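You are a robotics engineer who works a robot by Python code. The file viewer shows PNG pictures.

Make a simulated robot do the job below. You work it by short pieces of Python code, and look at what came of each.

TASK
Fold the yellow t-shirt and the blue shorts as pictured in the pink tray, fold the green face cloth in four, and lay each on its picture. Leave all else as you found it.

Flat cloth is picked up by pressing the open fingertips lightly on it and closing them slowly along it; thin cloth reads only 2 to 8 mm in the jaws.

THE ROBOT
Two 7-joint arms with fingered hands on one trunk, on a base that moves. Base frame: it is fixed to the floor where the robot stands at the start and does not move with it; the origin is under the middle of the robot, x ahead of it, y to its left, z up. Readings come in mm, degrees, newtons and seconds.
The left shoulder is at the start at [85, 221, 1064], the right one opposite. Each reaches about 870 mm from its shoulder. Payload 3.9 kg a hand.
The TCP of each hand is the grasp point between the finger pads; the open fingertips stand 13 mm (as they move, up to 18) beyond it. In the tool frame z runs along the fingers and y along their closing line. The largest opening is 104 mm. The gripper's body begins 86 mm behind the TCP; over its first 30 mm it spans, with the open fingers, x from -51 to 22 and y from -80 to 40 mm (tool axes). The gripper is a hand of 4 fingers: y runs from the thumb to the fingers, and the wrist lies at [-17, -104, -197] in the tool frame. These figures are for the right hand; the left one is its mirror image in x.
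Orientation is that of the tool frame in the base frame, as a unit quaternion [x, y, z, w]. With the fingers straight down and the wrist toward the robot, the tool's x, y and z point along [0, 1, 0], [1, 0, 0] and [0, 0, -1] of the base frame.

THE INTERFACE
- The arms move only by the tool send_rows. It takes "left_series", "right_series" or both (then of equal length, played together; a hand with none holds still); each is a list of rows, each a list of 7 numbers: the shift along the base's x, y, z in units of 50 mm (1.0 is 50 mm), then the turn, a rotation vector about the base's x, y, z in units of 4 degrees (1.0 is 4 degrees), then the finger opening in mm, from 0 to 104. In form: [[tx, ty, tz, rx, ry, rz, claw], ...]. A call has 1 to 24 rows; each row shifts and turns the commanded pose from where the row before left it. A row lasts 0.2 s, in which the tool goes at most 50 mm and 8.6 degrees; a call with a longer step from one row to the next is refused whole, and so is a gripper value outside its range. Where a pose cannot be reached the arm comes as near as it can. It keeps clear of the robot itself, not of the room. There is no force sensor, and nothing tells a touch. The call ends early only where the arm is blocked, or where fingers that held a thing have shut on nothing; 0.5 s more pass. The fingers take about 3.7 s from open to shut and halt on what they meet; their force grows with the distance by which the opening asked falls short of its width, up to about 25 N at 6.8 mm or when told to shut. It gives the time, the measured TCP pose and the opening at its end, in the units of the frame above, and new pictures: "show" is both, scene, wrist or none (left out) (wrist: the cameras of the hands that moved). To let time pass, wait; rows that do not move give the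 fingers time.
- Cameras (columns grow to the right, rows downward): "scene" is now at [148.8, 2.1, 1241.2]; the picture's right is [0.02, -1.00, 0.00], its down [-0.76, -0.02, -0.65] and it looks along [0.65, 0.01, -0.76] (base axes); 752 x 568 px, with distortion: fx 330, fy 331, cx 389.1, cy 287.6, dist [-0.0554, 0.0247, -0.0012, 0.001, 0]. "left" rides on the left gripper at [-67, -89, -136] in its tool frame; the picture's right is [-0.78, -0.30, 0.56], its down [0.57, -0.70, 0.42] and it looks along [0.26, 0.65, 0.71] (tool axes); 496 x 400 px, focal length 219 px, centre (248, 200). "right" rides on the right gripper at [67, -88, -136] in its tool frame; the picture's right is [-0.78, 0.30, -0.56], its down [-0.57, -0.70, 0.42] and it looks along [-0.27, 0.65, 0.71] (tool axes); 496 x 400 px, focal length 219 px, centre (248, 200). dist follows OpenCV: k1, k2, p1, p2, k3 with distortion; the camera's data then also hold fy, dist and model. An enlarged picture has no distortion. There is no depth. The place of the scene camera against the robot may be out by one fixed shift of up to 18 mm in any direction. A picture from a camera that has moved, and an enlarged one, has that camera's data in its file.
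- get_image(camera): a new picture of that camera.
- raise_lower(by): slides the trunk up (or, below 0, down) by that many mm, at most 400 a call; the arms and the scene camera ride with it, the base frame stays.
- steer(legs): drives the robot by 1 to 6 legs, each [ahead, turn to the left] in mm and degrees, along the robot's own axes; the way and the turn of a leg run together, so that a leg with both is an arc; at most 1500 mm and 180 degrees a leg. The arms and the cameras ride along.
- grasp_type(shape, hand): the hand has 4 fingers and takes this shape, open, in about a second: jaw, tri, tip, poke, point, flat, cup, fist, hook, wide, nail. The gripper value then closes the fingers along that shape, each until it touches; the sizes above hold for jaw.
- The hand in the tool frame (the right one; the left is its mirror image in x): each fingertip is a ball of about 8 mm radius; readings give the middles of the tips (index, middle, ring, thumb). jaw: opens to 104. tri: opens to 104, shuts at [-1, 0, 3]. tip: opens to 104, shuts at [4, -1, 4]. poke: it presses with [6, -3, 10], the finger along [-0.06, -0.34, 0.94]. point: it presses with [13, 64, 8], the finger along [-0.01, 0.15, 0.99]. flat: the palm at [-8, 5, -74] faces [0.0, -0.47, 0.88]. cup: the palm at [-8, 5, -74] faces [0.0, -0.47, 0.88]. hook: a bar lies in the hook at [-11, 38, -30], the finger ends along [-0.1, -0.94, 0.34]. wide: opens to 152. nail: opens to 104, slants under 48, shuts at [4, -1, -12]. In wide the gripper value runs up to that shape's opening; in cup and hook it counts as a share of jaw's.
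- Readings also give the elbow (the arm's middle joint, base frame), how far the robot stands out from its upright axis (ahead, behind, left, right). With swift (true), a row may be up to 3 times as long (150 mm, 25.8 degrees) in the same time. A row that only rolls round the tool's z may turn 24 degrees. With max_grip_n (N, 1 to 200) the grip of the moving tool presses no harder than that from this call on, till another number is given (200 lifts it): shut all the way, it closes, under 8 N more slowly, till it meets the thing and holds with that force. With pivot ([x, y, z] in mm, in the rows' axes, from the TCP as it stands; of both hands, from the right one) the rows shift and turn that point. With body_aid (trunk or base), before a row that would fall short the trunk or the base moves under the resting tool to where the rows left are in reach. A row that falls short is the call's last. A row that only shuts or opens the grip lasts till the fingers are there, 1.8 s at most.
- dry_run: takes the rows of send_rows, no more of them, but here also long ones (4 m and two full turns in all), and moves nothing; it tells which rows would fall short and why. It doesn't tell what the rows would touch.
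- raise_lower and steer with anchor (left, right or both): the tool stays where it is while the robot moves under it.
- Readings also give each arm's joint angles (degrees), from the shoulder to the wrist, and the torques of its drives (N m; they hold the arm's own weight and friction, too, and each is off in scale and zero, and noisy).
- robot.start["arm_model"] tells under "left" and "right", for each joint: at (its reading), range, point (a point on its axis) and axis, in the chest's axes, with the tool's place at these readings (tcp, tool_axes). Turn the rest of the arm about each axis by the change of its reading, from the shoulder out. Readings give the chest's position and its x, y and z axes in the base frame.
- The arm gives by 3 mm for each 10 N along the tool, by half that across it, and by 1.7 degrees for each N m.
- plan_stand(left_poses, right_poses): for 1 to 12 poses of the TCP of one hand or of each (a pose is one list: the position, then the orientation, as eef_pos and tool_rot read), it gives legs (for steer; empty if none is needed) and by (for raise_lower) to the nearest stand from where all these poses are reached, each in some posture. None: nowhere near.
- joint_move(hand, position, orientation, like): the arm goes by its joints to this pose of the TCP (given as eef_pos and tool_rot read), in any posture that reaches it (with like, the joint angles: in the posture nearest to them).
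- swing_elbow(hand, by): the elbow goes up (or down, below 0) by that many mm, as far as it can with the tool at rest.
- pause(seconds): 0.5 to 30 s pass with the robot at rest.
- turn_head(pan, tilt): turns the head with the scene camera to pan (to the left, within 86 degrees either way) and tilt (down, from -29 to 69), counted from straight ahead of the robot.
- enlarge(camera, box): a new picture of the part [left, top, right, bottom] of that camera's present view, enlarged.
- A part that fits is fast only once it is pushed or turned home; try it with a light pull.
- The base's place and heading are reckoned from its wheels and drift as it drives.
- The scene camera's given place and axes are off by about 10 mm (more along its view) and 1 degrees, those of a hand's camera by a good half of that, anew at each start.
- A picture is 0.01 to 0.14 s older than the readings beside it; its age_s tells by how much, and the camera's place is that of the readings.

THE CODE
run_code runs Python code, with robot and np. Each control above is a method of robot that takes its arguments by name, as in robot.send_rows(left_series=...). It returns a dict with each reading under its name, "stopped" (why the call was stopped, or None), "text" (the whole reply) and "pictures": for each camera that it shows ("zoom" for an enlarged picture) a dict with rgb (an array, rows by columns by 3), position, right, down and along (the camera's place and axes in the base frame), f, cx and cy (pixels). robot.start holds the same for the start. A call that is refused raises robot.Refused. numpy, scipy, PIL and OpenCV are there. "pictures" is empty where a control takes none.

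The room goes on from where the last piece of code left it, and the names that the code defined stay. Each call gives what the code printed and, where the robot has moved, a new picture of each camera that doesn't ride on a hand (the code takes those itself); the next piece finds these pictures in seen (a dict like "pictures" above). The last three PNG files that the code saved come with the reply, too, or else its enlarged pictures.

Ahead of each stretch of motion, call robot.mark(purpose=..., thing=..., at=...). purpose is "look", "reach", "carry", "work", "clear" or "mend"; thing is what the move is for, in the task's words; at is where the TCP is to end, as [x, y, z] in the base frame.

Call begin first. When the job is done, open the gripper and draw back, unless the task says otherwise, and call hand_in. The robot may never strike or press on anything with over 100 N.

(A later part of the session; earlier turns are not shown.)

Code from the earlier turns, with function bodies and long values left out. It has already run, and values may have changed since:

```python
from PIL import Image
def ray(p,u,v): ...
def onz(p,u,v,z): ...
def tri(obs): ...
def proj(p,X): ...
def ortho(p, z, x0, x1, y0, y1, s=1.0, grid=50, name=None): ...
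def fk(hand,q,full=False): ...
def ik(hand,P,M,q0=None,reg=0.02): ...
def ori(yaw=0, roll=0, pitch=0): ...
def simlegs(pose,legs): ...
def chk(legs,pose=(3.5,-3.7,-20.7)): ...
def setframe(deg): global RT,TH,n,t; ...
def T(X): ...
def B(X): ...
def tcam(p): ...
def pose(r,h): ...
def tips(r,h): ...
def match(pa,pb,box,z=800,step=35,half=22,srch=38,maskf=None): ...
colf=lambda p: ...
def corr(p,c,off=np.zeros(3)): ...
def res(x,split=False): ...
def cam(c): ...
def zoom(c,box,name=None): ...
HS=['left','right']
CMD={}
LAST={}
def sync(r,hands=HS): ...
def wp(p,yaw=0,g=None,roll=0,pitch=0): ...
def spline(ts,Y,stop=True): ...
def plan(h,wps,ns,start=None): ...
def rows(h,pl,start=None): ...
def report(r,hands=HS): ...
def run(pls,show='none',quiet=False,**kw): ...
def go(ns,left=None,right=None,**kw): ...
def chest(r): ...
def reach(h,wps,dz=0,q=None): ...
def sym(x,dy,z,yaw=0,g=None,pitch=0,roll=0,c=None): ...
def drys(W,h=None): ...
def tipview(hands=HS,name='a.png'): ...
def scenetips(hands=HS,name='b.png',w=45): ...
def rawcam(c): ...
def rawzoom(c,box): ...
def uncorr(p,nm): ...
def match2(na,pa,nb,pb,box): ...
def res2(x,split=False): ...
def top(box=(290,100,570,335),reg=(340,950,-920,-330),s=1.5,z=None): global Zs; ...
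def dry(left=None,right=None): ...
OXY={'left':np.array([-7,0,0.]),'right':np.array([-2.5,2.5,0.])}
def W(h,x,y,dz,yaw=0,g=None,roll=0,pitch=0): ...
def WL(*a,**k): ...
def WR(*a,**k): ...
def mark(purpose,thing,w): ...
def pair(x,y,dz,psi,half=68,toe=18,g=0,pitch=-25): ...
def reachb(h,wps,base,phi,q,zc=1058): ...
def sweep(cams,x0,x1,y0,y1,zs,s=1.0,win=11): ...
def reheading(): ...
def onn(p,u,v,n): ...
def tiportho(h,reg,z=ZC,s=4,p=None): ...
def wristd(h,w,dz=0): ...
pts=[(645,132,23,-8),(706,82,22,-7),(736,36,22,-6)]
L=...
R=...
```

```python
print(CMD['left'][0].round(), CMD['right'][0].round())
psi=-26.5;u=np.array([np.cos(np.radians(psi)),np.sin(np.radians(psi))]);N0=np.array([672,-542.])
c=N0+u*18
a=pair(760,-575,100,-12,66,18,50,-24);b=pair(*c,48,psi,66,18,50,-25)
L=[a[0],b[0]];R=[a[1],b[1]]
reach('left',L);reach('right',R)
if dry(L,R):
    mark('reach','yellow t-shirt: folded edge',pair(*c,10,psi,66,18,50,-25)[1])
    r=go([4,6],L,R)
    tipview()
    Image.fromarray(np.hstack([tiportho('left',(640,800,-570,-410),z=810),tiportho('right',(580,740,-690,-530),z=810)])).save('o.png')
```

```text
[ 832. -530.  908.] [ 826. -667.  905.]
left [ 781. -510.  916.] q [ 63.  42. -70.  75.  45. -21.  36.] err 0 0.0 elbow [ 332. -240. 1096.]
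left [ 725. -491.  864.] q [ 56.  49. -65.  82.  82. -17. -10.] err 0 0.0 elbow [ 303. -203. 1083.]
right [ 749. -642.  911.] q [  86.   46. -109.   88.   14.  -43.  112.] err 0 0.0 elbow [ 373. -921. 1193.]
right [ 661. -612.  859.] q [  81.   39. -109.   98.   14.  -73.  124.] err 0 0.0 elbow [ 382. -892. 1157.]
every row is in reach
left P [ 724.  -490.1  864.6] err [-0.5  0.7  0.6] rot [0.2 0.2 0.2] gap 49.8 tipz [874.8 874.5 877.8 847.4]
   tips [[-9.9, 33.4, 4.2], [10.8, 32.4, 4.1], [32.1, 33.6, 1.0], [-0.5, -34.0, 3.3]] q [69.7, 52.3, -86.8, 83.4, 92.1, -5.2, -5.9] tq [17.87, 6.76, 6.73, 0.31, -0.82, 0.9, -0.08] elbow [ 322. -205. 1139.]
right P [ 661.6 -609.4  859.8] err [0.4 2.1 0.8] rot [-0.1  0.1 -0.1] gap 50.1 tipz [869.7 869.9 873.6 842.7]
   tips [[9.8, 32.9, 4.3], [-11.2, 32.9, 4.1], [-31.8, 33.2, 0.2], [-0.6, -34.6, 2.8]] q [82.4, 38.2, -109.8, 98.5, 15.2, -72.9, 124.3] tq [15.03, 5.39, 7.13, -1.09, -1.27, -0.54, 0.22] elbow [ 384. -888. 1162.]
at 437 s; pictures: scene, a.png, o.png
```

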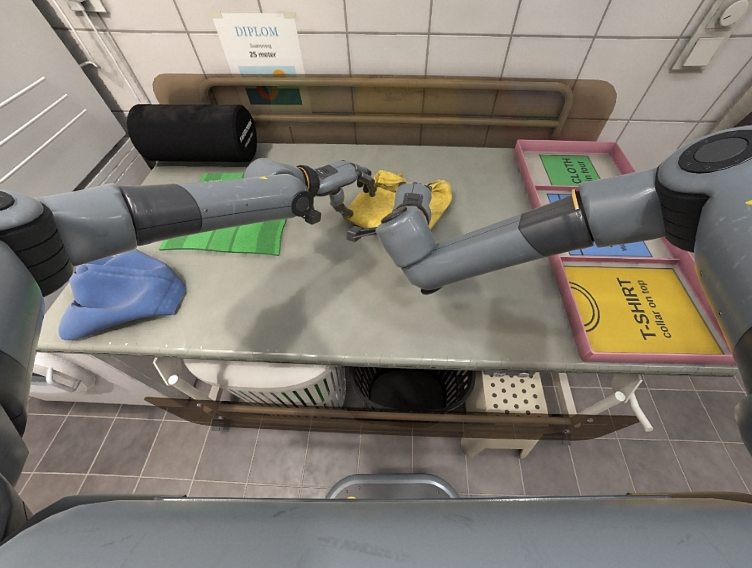

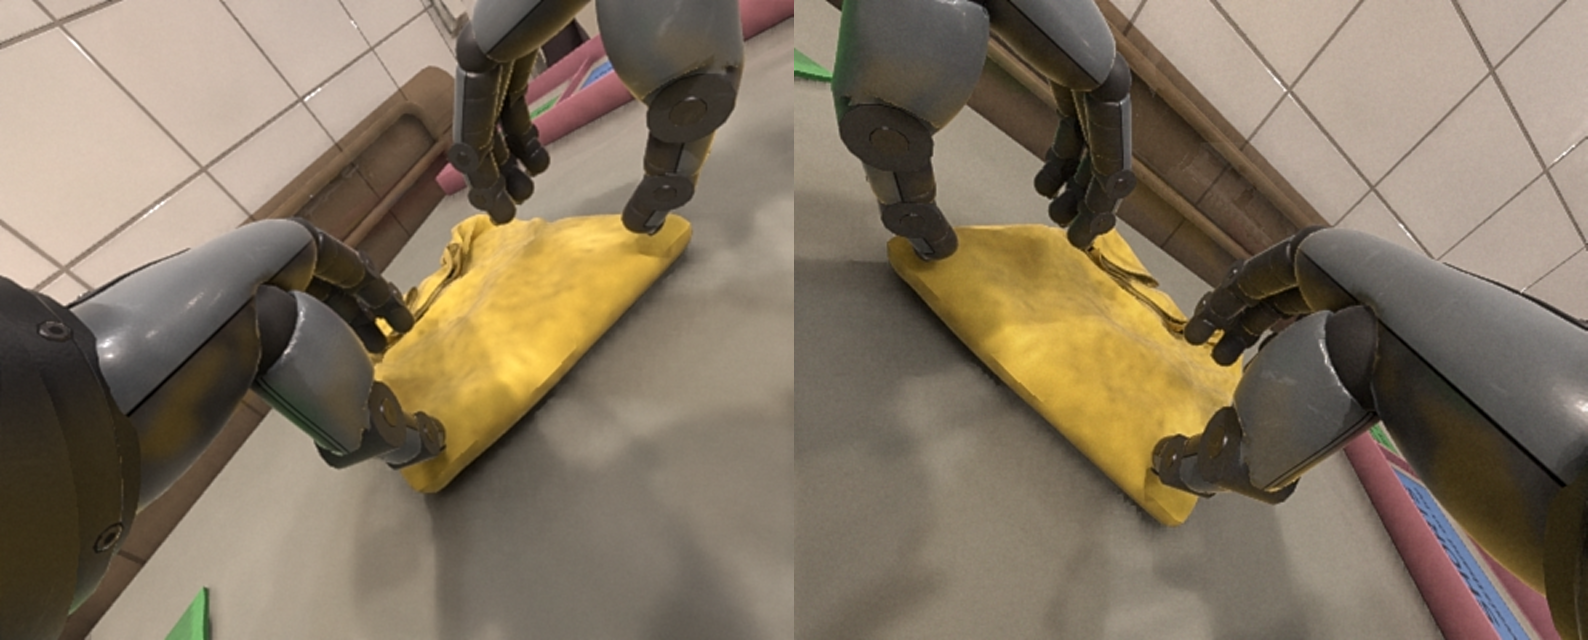

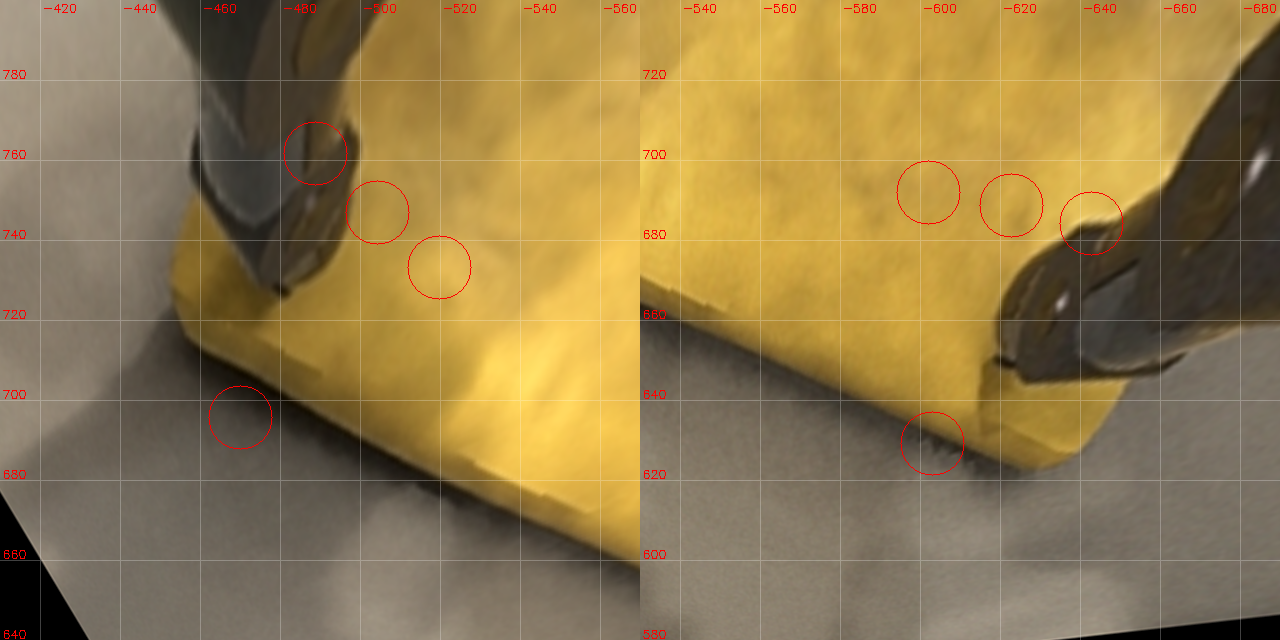

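```python
v=np.array([-u[1],u[0]])
def pr2(cc,dzl,dzr,g,pt,backr=5):
    o=66*v;l=cc+o;rr=cc-o-backr*u
    return WL(l[0],l[1],dzl,psi-18,g,pitch=pt),WR(rr[0],rr[1],dzr,psi+18,g,pitch=pt)
c2=c-8*u-5*v
a=pr2(c2,11,10.5,50,-25)
r=go([4],[a[0]],[a[1]]);tipview(name='c.png')
b=pr2(c2+2*u,2,2,0,-25)
r=go([12,3],[b[0]]*2,[b[1]]*2);tipview()
```

```text
left P [ 714.1 -490.   830.8] err [-1.1  1.6  3.8] rot [0.2 0.3 0.1] gap 49.1 tipz [840.9 840.6 843.9 814.5]
   tips [[-9.9, 33.4, 4.2], [10.8, 32.4, 4.1], [32.1, 33.6, 1.0], [-0.7, -31.8, 3.4]] q [64.5, 50.1, -85.2, 81.6, 85.3, -3.5, -3.4] tq [14.99, 6.18, 4.5, 0.36, -0.81, 0.08, -0.12] elbow [ 317. -207. 1115.]
right P [ 647.3 -608.   822.6] err [-0.1  2.2  1.1] rot [-0.1  0.1 -0.1] gap 50.1 tipz [832.5 832.7 836.4 805.5]
   tips [[9.8, 32.9, 4.3], [-11.2, 32.9, 4.1], [-31.8, 33.2, 0.2], [-0.6, -34.6, 2.8]] q [78.8, 35.2, -111.9, 95.7, 11.7, -73.4, 127.6] tq [15.07, 5.32, 7.15, -0.51, -1.11, -0.6, 0.16] elbow [ 383. -881. 1141.]
left P [ 715.5 -491.7  820.3] err [-1.4  0.8  2.3] rot [0.1 0.  0.1] gap 9.2 tipz [822.9 822.6 824.  818.1]
   tips [[-8.3, 14.0, 3.6], [11.6, 14.4, 4.2], [30.0, 10.2, 0.7], [-0.1, -5.4, -0.1]] q [59.8, 48.2, -78.1, 80.0, 88.1, -7.1, -11.2] tq [16.15, 8.12, 5.05, 0.26, -0.79, 0.15, -0.19] elbow [ 312. -209. 1094.]
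right P [ 648.9 -609.   814.2] err [-0.2  2.   1.2] rot [-0.1  0.1 -0.1] gap 5.7 tipz [816.  816.4 816.7 812.2]
   tips [[7.6, 9.8, 2.5], [-10.5, 12.7, 3.5], [-30.8, 6.9, 0.5], [0.1, -4.3, 0.2]] q [78.0, 34.7, -112.1, 94.5, 11.1, -72.9, 127.9] tq [14.69, 6.08, 6.54, -0.52, -0.78, -0.59, 0.14] elbow [ 383. -880. 1135.]
at 444 s; pictures: scene, c.png, a.png
```

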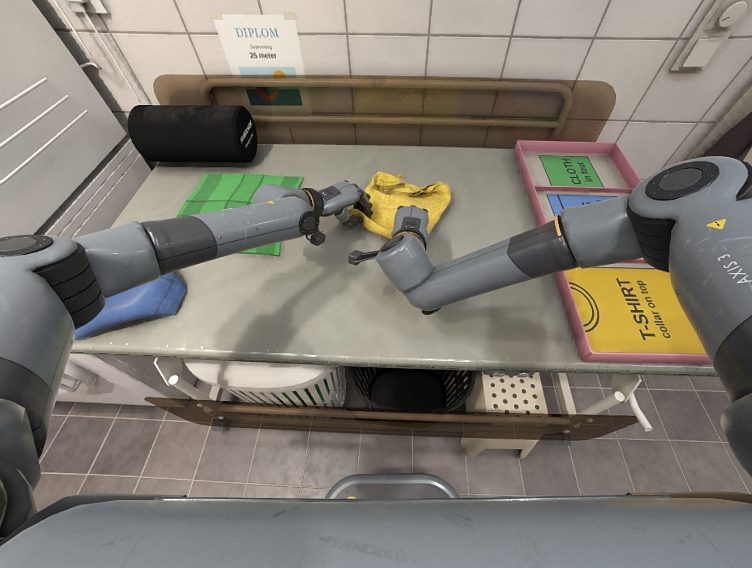

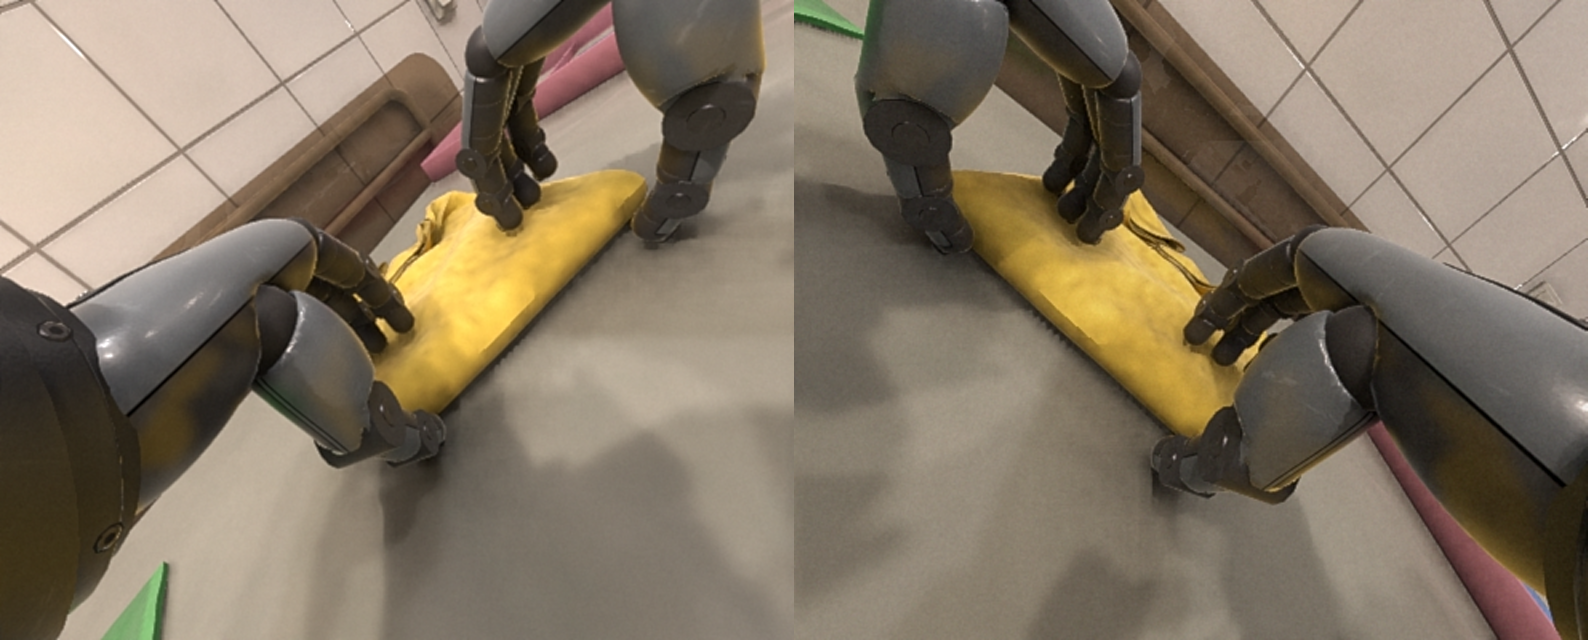

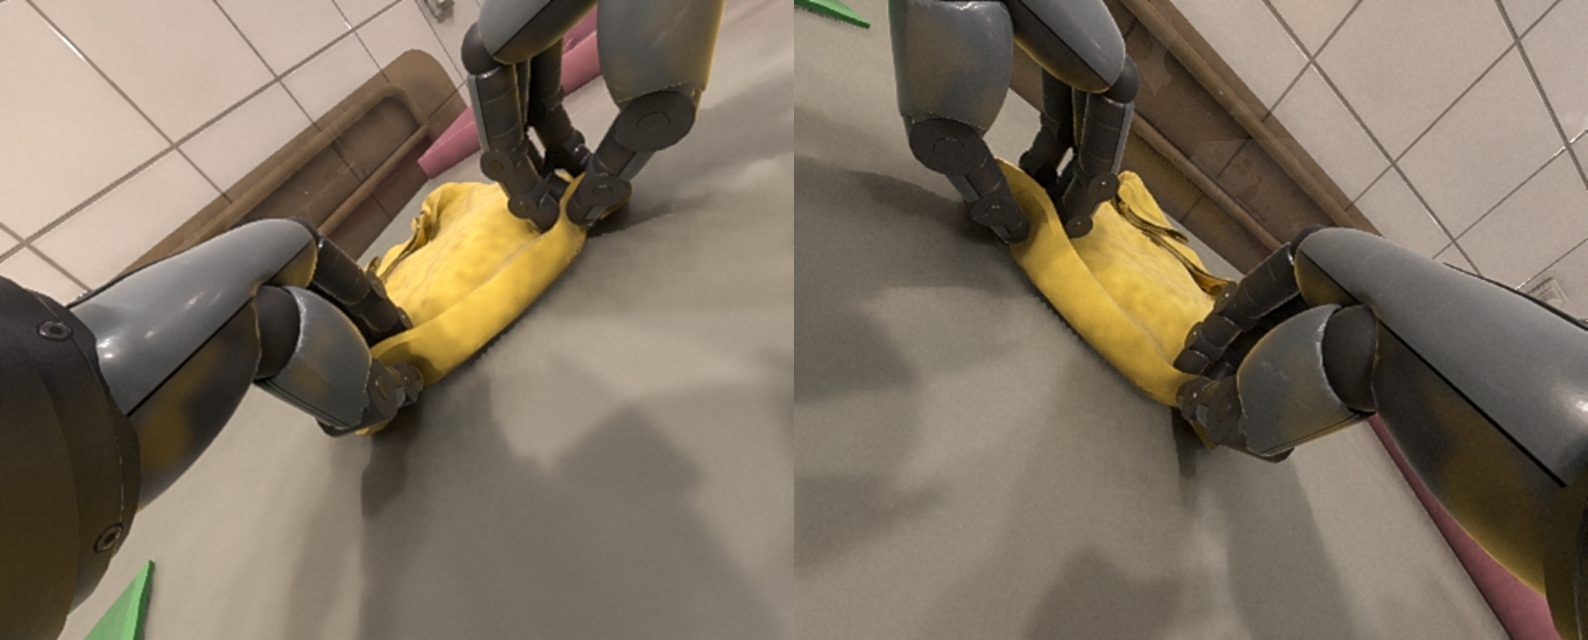

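```python
P=[pair(688,-556,70,-27,65),pair(695,-555,185,-28,65),pair(655,-500,280,-31,65),pair(565,-400,300,-34,65)]
L=[p[0] for p in P];R=[p[1] for p in P]
reach('left',L);reach('right',R)
ok=dry(L,R)
# after the turn
for h,i in (('left',0),('right',1)):
    reachb(h,[pair(485,-950,300,-90,65)[i],pair(483,-955,205,-90,65)[i],pair(483,-1060,120,-90,65)[i],pair(483,-1160,15,-90,65,pitch=-15)[i]],(7,-596),-54,LAST['r'][h+'_joint angles'],zc=1168)
```

```text
left [ 725. -498.  886.] q [ 65.  52. -77.  85.  86. -12.  -5.] err 0 0.0 elbow [ 314. -200. 1123.]
left [ 733. -497. 1001.] q [ 72.  57. -71.  89.  94. -23.  -6.] err 0 0.0 elbow [ 313. -190. 1171.]
left [ 695. -444. 1096.] q [ 73.  70. -59.  95. 109. -36. -16.] err 0 0.0 elbow [ 273. -151. 1204.]
left [ 608. -346. 1116.] q [ 62.  92. -49. 106. 133. -42. -35.] err 0 0.0 elbow [ 174. -101. 1232.]
right [ 661. -616.  881.] q [  84.   41. -109.  101.   16.  -74.  123.] err 0 0.0 elbow [ 380. -898. 1174.]
right [ 667. -615.  996.] q [  93.   48. -102.  109.   28.  -77.  114.] err 0 0.0 elbow [ 371. -913. 1234.]
right [ 624. -558. 1091.] q [102.  42. -92. 112.  43. -90. 111.] err 0 0.0 elbow [ 374. -874. 1276.]
right [ 531. -456. 1111.] q [ 109.   24.  -86.  107.   53. -107.  120.] err 0 0.0 elbow [ 376. -772. 1287.]
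every row is in reach
l phi-54 P[ 557. -950. 1116.] q[ 61.  92. -47. 105. 134. -43. -37.] err 0/0 elbow [ 510. -455. 1231.]
l phi-54 P[ 555. -955. 1021.] q[ 53.  88. -51. 106. 134. -34. -45.] err 0/0 elbow [ 516. -461. 1203.]
l phi-54 P[  555. -1060.   936.] q[ 59.  64. -59.  85. 123. -32. -46.] err 0/0 elbow [ 523. -567. 1140.]
l phi-54 P[  555. -1160.   831.] q[ 69.  25. -55.  29. 113. -46. -61.] err 1/0 elbow [ 430. -740. 1099.]
r phi-54 P[ 423. -952. 1111.] q[ 101.   21.  -80.  105.   45. -112.  115.] err 0/0 elbow [   77. -1007.  1248.]
r phi-54 P[ 421. -957. 1016.] q[  95.   18.  -90.  104.   39. -108.  122.] err 0/0 elbow [   80. -1011.  1205.]
r phi-54 P[  421. -1062.   931.] q[  88.   24. -100.   96.   30.  -91.  122.] err 0/0 elbow [   47. -1037.  1174.]
r phi-54 P[  421. -1162.   826.] q[  79.   23. -103.   74.   32.  -68.  114.] err 0/0 elbow [   36. -1038.  1127.]
at 448 s; pictures: scene
```

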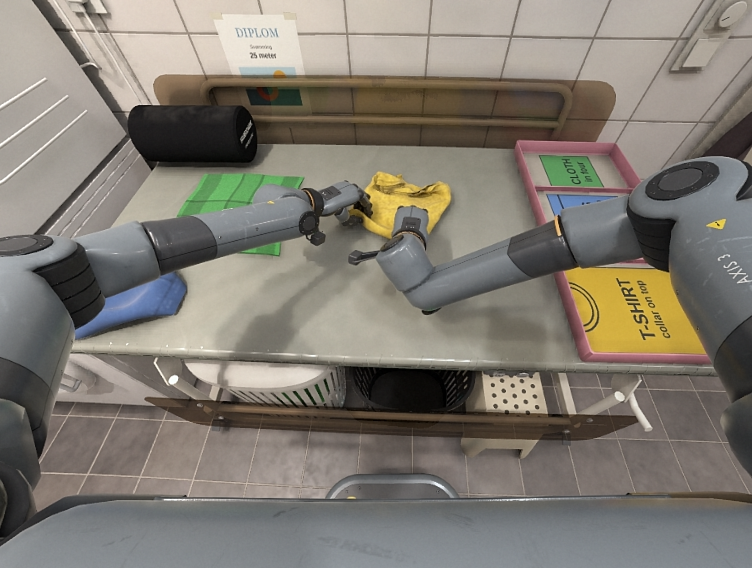

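```python
P=[pair(688,-556,70,-27,65),pair(695,-555,185,-28,65),pair(655,-500,280,-29,65),pair(575,-395,300,-30,65)]
L=[p[0] for p in P];R=[p[1] for p in P]
if dry(L,R):
    mark('carry','yellow t-shirt',R[-1])
    r=go([4,5,6,7],L,R)
    tipview();Zs=zoom('scene',(170,40,470,300),'b.png')
```

```text
every row is in reach
left P [ 613.6 -337.1 1115.3] err [-0.9  1.3 -0.7] rot [ 0.2  0.4 -0.2] gap 8.5 tipz [1117.9 1117.4 1118.3 1113.1]
   tips [[-7.7, 13.3, 3.3], [11.6, 14.4, 4.2], [30.2, 9.2, 0.8], [-0.1, -5.4, -0.1]] q [62.4, 93.0, -49.5, 107.0, 129.4, -39.1, -30.3] tq [13.59, 9.67, 7.49, -1.8, -0.72, 0.87, -0.09] elbow [ 169. -100. 1235.]
right P [ 545.9 -451.8 1110.8] err [ 0.9  1.9 -0.2] rot [-0.2  0.1 -0. ] gap 5.5 tipz [1112.6 1113.  1114.  1108.8]
   tips [[7.6, 9.8, 2.5], [-10.5, 12.7, 3.5], [-30.2, 6.7, -0.3], [0.1, -4.3, 0.2]] q [109.6, 25.2, -87.4, 106.9, 51.8, -101.4, 116.9] tq [12.85, 9.49, 7.69, -3.38, -1.44, -0.66, 0.1] elbow [ 376. -779. 1291.]
at 456 s; pictures: scene, a.png, b.png
```

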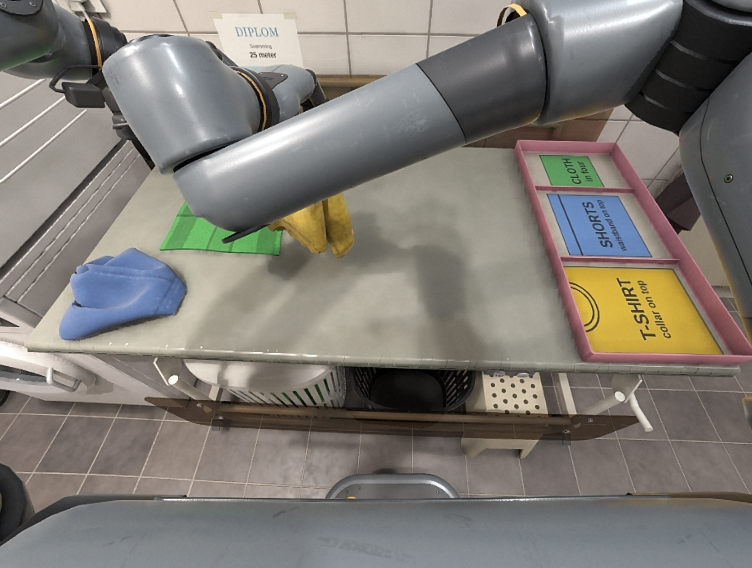

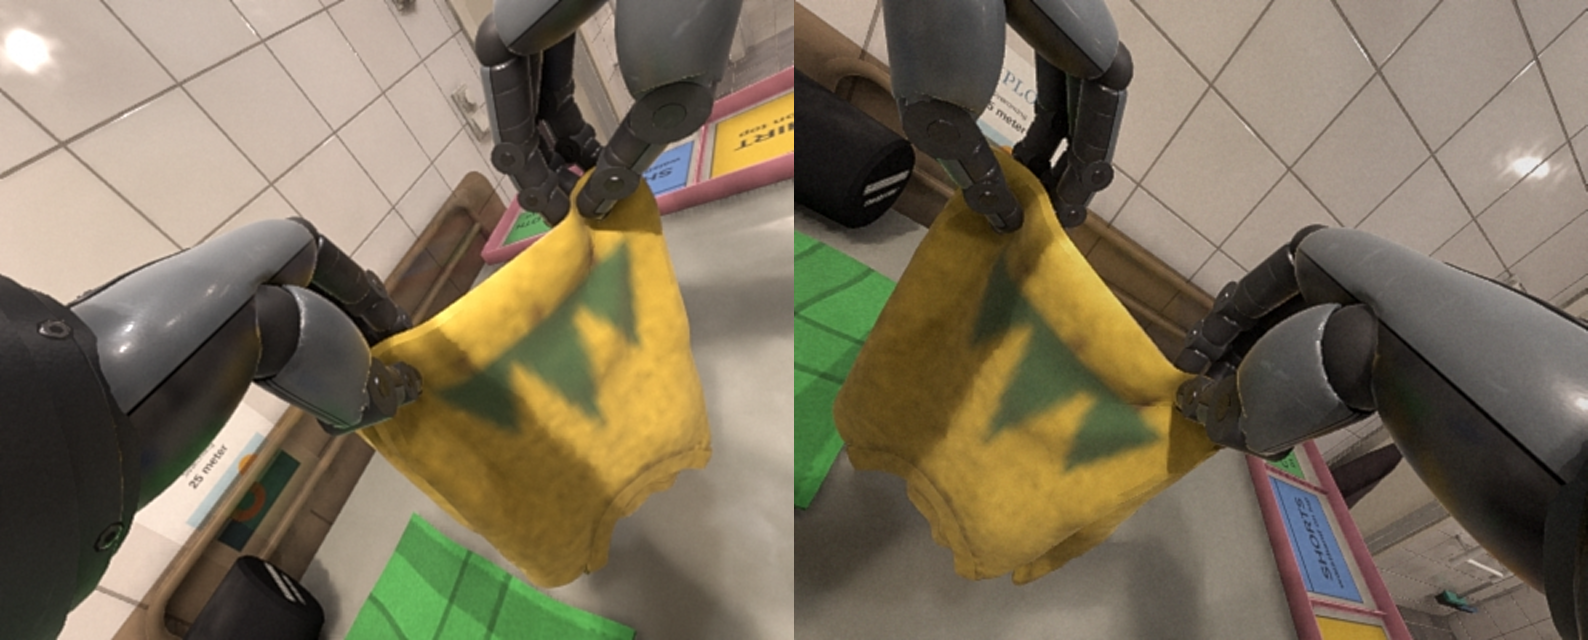

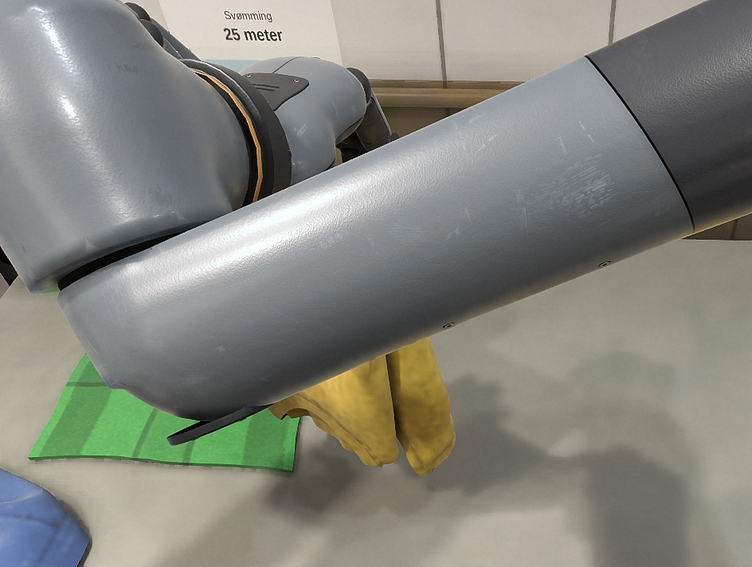

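```python
mark('carry','yellow t-shirt to its picture',pair(455,-990,300,-90,65)[1])
r=robot.steer(legs=[[0,-60]]);LAST['r']=r;sync(r);reheading();print(r['stopped']);report(r);print(chest(r))
tipview();Zs=zoom('scene',(130,60,530,360),'b.png')
ortho(Zs,802,320,720,-1280,-880,s=2,grid=50,name='o.png');
```

```text
None
left P [ 529.  -998.2 1115.7] err [0. 0. 0.] rot [0. 0. 0.] gap 8.3 tipz [1118.3 1117.9 1118.9 1113.2]
   tips [[-7.7, 13.3, 3.3], [11.6, 14.4, 4.2], [29.6, 8.3, 0.2], [-0.5, -5.4, 0.3]] q [62.3, 93.0, -49.4, 107.1, 129.3, -39.0, -30.2] tq [13.27, 9.77, 7.48, -1.37, -0.64, 0.86, -0.18] elbow [ 518. -495. 1235.]
right P [ 396.5 -995.  1110.6] err [0. 0. 0.] rot [0. 0. 0.] gap 5.3 tipz [1112.4 1112.8 1113.9 1108.6]
   tips [[7.6, 9.8, 2.5], [-10.5, 12.7, 3.5], [-30.2, 6.7, -0.3], [-1.0, -3.7, 0.5]] q [109.6, 24.8, -87.3, 106.5, 52.0, -101.8, 117.0] tq [13.33, 8.71, 7.64, -3.88, -1.41, -0.75, 0.12] elbow [   29. -1006.  1291.]
(array([   7.43, -595.55, 1167.9 ]), array([[ 0.52,  0.86,  0.  ],
       [-0.86,  0.52,  0.  ],
       [-0.  , -0.  ,  1.  ]]))
at 460 s; pictures: scene, a.png, b.png, o.png
```

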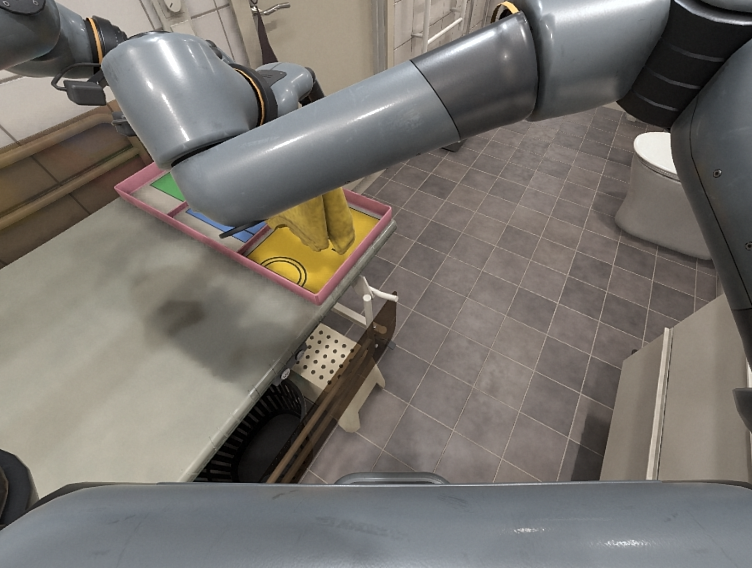

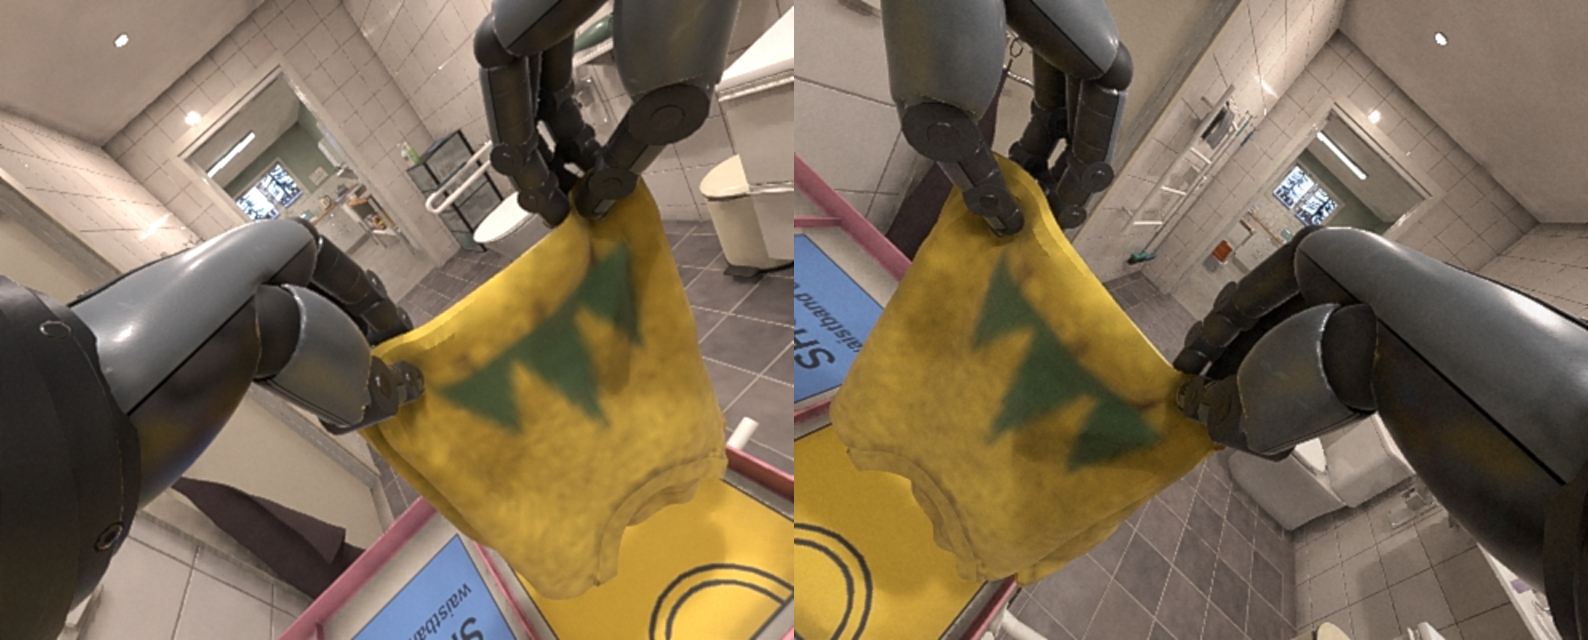

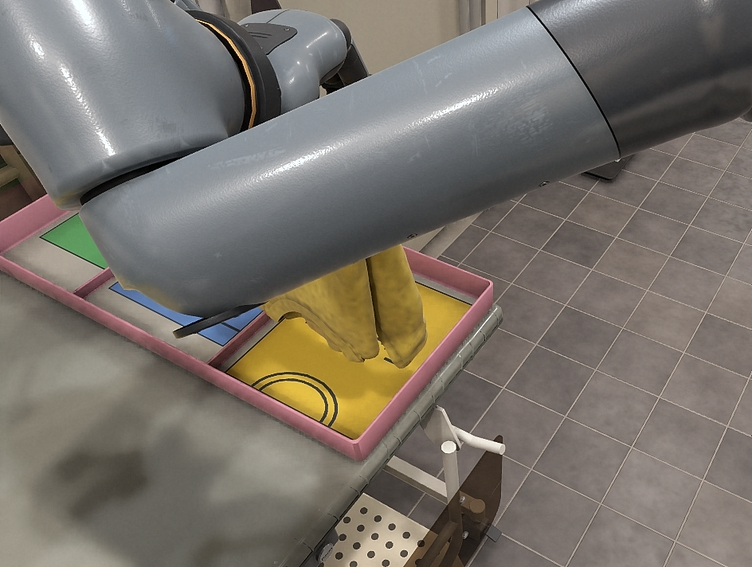

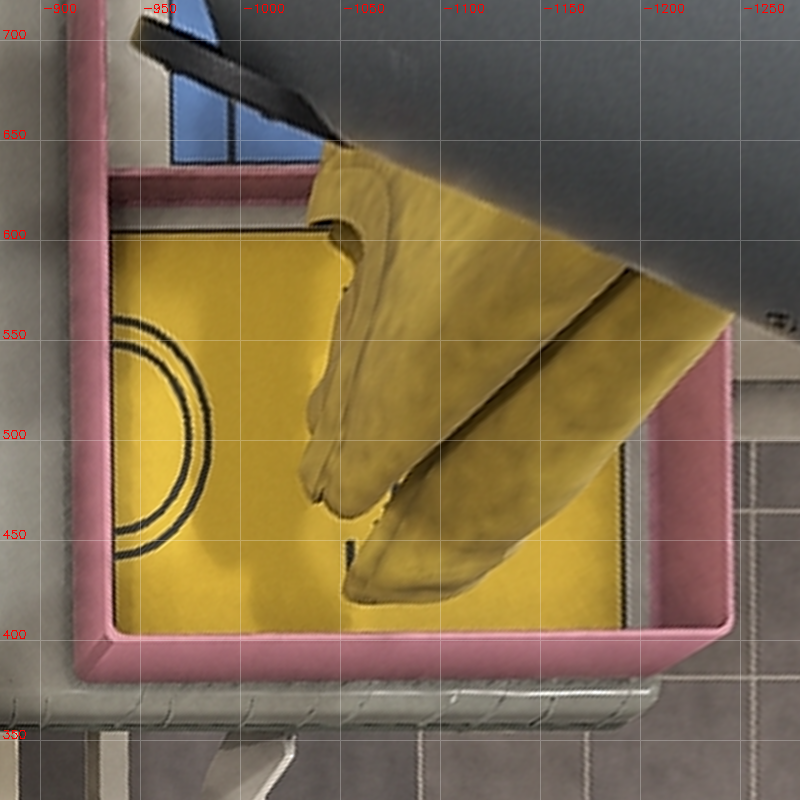

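```python
Za=zoom('scene',(255,175,375,265),'b.png');pl=zoom('left',(290,240,490,400),'a.png');pr=zoom('right',(10,240,210,400),'c.png')
```

```text
at 461 s; pictures: b.png, a.png, c.png
```

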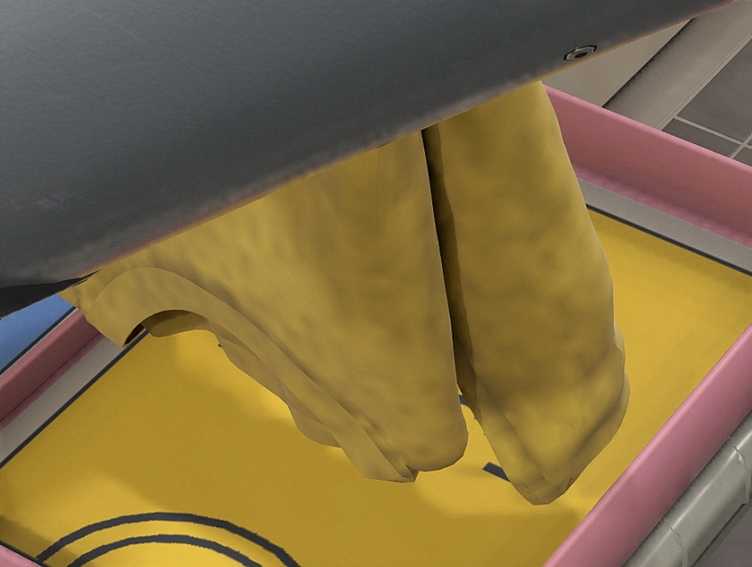

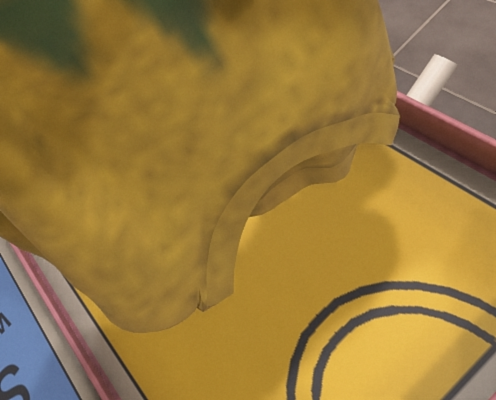

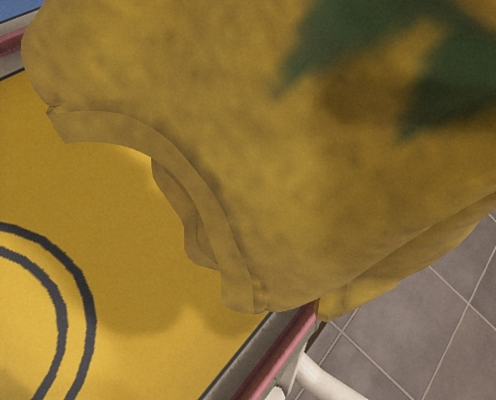

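```python
for nm,obs in [('collar L tip',[(Za,122,347),(pl,233,293),(pr,64,141)]),('collar R tip',[(Za,368,477),(pl,394,143),(pr,223,305)]),('collar R base',[(Za,414,473),(pl,399,112),(pr,268,306)]),('hem R corner',[(Za,535,503),(pr,319,320)]),('collar L base',[(pl,200,303),(pr,50,107)])]:
    X,e=tri(obs);print(nm,X.round(),e)
print(CMD['left'][0]+OXY['left'],CMD['right'][0]+OXY['right'])
for h in HS:
    M=CMD[h][1];print(h,np.degrees(np.arctan2(M[1,1],M[0,1])))
```

```text
collar L tip [ 518. -972.  898.] [1.3, 0.6, 1.9]
collar R tip [ 418. -970.  894.] [1.8, 0.8, 2.1]
collar R base [ 404. -977.  898.] [1.3, 1.7, 0.6]
hem R corner [  378. -1000.   875.] [1.9, 1.9]
collar L base [ 531. -971.  910.] [1.5, 1.5]
[ 525.37 -992.18 1115.7 ] [ 397.38 -991.6  1110.6 ]
left -108.79357189623882
right -73.00747550876825
at 461 s; pictures: none, as the robot has not moved
```

```python
for uv in [(535,503),(565,493),(628,400),(612,280),(545,85),(445,470),(467,430),(425,130)]:
    print(uv,[onz(Za,*uv,z).round()[:2] for z in (875,900,950,1000)])
pl2=zoom('left',(200,200,400,360),'a.png');pr2_=zoom('right',(110,240,310,400),'c.png')
print(Za['position'],pl['position'],pr['position'])
```

```text
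(535, 503) [array([  378., -1002.]), array([ 363., -987.]), array([ 333., -955.]), array([ 302., -923.])]
(565, 493) [array([  373., -1011.]), array([ 358., -994.]), array([ 328., -962.]), array([ 298., -929.])]
(628, 400) [array([  378., -1055.]), array([  363., -1036.]), array([ 333., -999.]), array([ 302., -962.])]
(612, 280) [array([  415., -1099.]), array([  398., -1078.]), array([  364., -1037.]), array([ 330., -995.])]
(545, 85) [array([  497., -1173.]), array([  475., -1148.]), array([  433., -1099.]), array([  391., -1050.])]
(445, 470) [array([ 411., -999.]), array([ 395., -983.]), array([ 361., -952.]), array([ 327., -920.])]
(467, 430) [array([  416., -1017.]), array([  399., -1000.]), array([ 365., -967.]), array([ 330., -933.])]
(425, 130) [array([  519., -1129.]), array([  497., -1107.]), array([  452., -1062.]), array([  408., -1017.])]
[  77.47 -687.95 1369.55] [ 513.01 -833.94 1207.24] [ 421.53 -838.86 1201.66]
at 461 s; pictures: a.png, c.png
```

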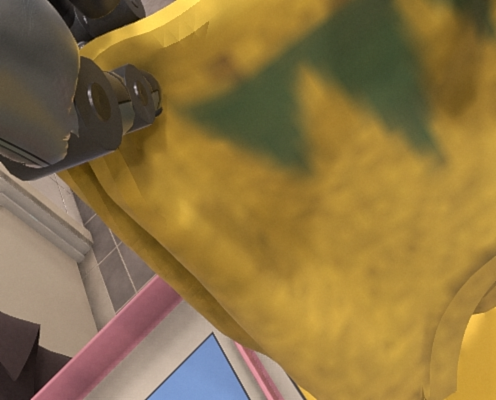

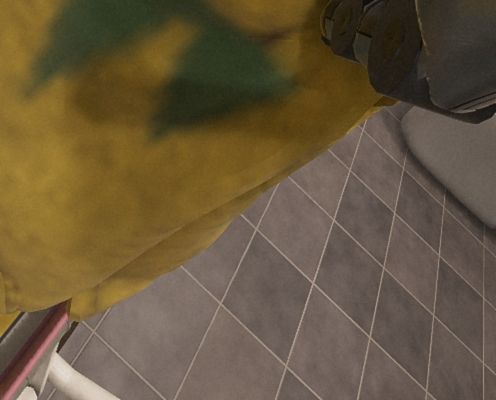

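```python
def dzz(z): return z-813.5
path=[(480,-915,1105,-89,-25),(497,-858,1056,-88,-25),(499,-930,1030,-90,-25),(499,-1010,985,-90,-23),(499,-1080,925,-90,-20),(499,-1128,872,-90,-17)]
P=[pair(x,y,dzz(z),ps,64,pitch=pt) for x,y,z,ps,pt in path]
L=[p[0] for p in P];R=[p[1] for p in P]
e=pair(499,-1165,20,-90,64,pitch=-15)
reach('left',L+[e[0]]);reach('right',R+[e[1]]);dry(L+[e[0]],R+[e[1]])
```

```text
left [ 548. -920. 1108.] q [ 59. 109. -52. 113. 150. -38. -47.] err 0 0.0 elbow [ 486. -431. 1272.]
left [ 565. -862. 1058.] q [ 73. 117. -76. 115. 162. -38. -65.] err 0 0.0 elbow [ 464. -401. 1280.]
left [ 567. -936. 1032.] q [ 74. 102. -77. 106. 155. -34. -61.] err 0 0.0 elbow [ 504. -462. 1258.]
left [  567. -1016.   988.] q [ 77.  85. -82.  95. 147. -30. -56.] err 0 0.0 elbow [ 527. -541. 1233.]
left [  567. -1086.   928.] q [ 76.  68. -84.  78. 143. -29. -56.] err 0 0.0 elbow [ 524. -623. 1197.]
left [  567. -1134.   874.] q [ 74.  52. -82.  58. 141. -33. -58.] err 0 0.0 elbow [ 499. -690. 1158.]
left [  567. -1171.   836.] q [ 72.  31. -71.  27. 134. -44. -66.] err 0 0.0 elbow [ 439. -761. 1117.]
right [ 415. -920. 1102.] q [ 112.   15.  -85.  104.   54. -106.  121.] err 0 0.0 elbow [  69. -973. 1288.]
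right [ 432. -864. 1054.] q [ 111.    4.  -87.   99.   54. -107.  127.] err 0 0.0 elbow [ 106. -938. 1263.]
right [ 434. -933. 1028.] q [ 108.    9.  -93.   98.   50. -101.  126.] err 0 0.0 elbow [  87. -967. 1254.]
right [  434. -1013.   982.] q [ 103.   15. -100.   95.   45.  -90.  123.] err 0 0.0 elbow [  64. -996. 1235.]
right [  434. -1083.   922.] q [  96.   16. -105.   86.   41.  -78.  121.] err 0 0.0 elbow [   52. -1011.  1203.]
right [  434. -1131.   870.] q [  91.   15. -109.   75.   41.  -69.  118.] err 0 0.0 elbow [   50. -1012.  1171.]
right [  434. -1168.   831.] q [  86.   12. -111.   63.   42.  -61.  114.] err 0 0.0 elbow [   54. -1005.  1142.]
every row is in reach
at 461 s; pictures: scene
```

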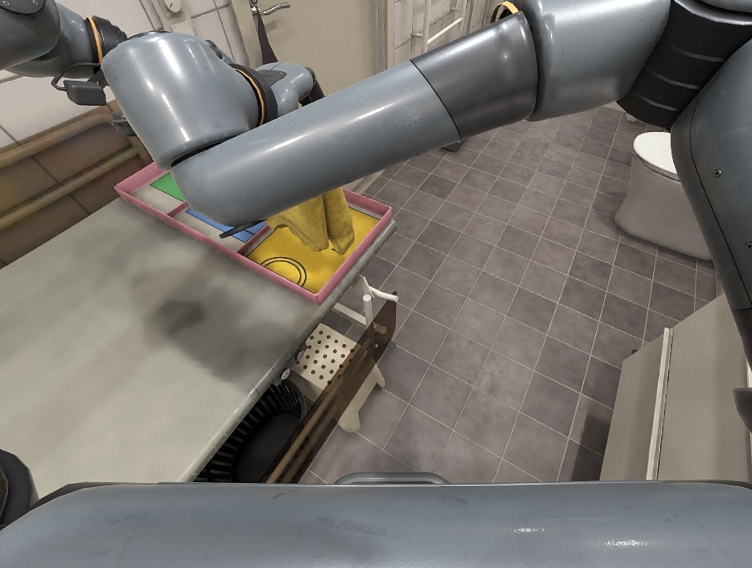

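```python
path=[(485,-885,1106,-89,-25),(497,-850,1056,-88,-25),(499,-930,1028,-90,-25),(499,-1010,980,-90,-23),(499,-1060,935,-90,-21)]
P=[pair(x,y,dzz(z),ps,64,pitch=pt) for x,y,z,ps,pt in path]
L=[p[0] for p in P];R=[p[1] for p in P]
if dry(L,R):
    mark('carry','yellow t-shirt onto its picture',e[1])
    r=go([7,5,6,5,5],L,R)
    tipview();Za=zoom('scene',(215,165,395,315),'b.png')
```

```text
every row is in reach
left P [  565.9 -1066.4   937.3] err [-0.8 -0.4 -0.2] rot [-0.  -0.2  0.2] gap 8.3 tipz [939.  938.6 940.2 935.1]
   tips [[-7.7, 13.3, 3.3], [11.6, 14.4, 4.2], [29.6, 8.3, 0.2], [-0.5, -5.4, 0.3]] q [71.5, 72.5, -78.1, 84.3, 138.7, -28.8, -52.5] tq [17.78, 10.27, 7.08, -0.8, -0.3, 0.61, -0.11] elbow [ 528. -595. 1195.]
right P [  433.5 -1063.6   932.5] err [-0.6 -0.2  0. ] rot [ 0.1 -0.2  0. ] gap 5.3 tipz [933.7 933.7 935.1 930.7]
   tips [[7.6, 9.8, 2.5], [-10.5, 12.7, 3.5], [-30.2, 6.7, -0.3], [-1.0, -3.7, 0.5]] q [104.6, 14.5, -111.0, 89.4, 47.9, -77.2, 127.2] tq [14.86, 9.65, 6.75, -4.19, -1.29, -0.63, 0.19] elbow [  64. -995. 1239.]
at 468 s; pictures: scene, a.png, b.png
```

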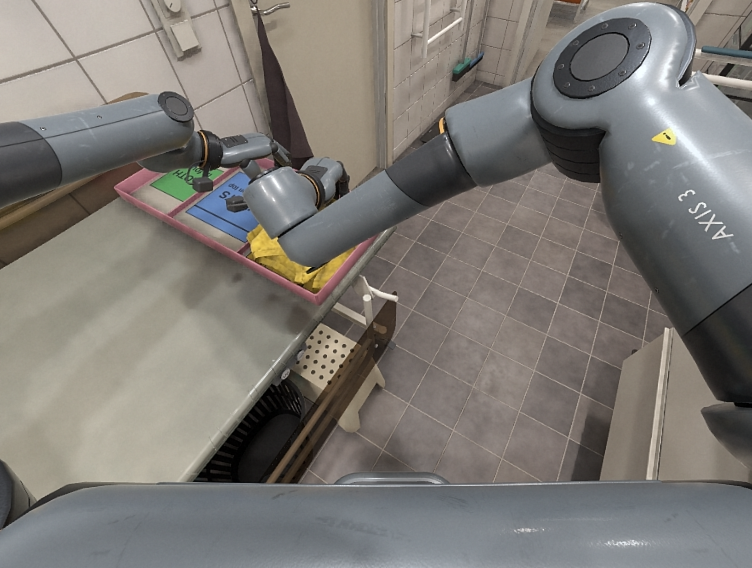

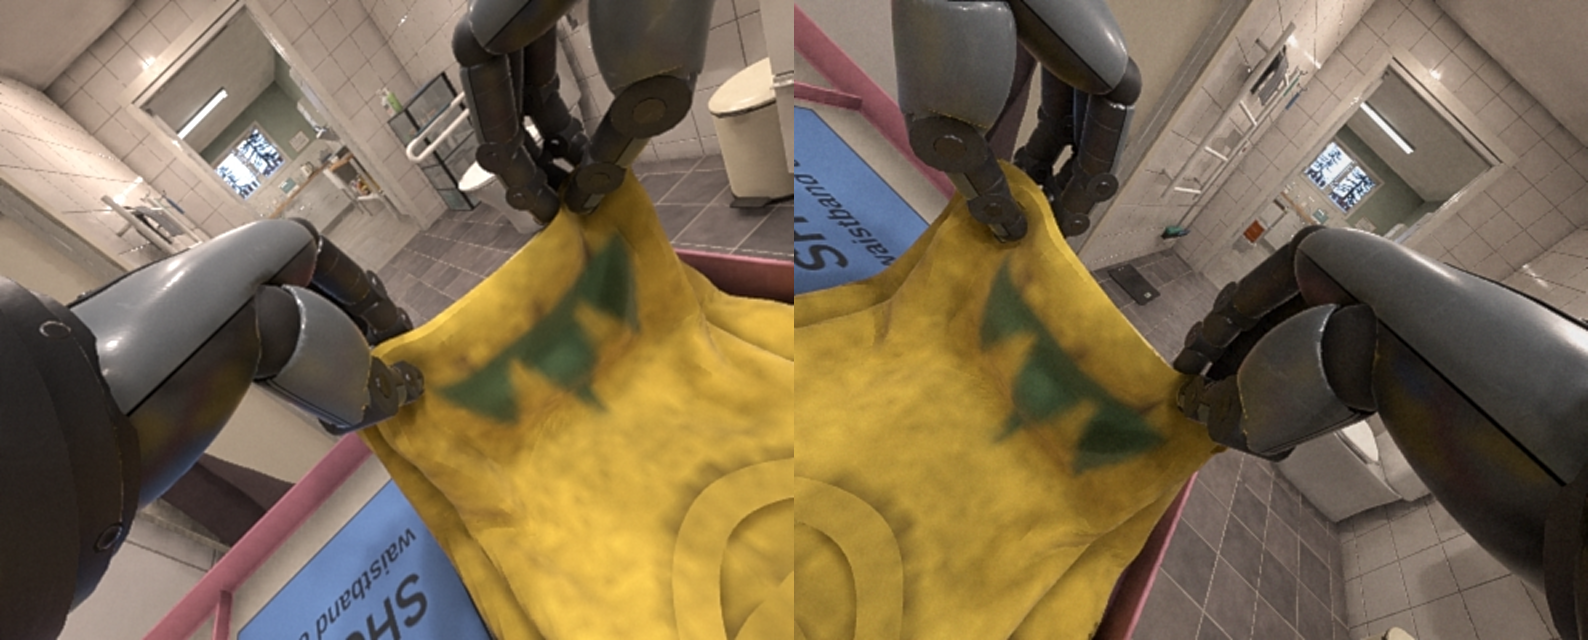

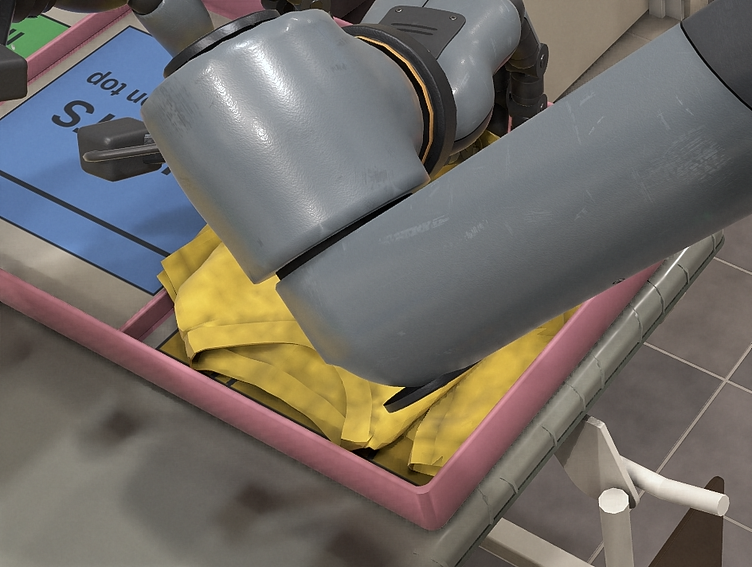

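```python
ims=[ortho(Za,z,340,680,-1130,-890,s=2.5,grid=50) for z in (803,825)]
Image.fromarray(np.hstack(ims)).save('o.png')
```

```text
at 468 s; pictures: o.png
```

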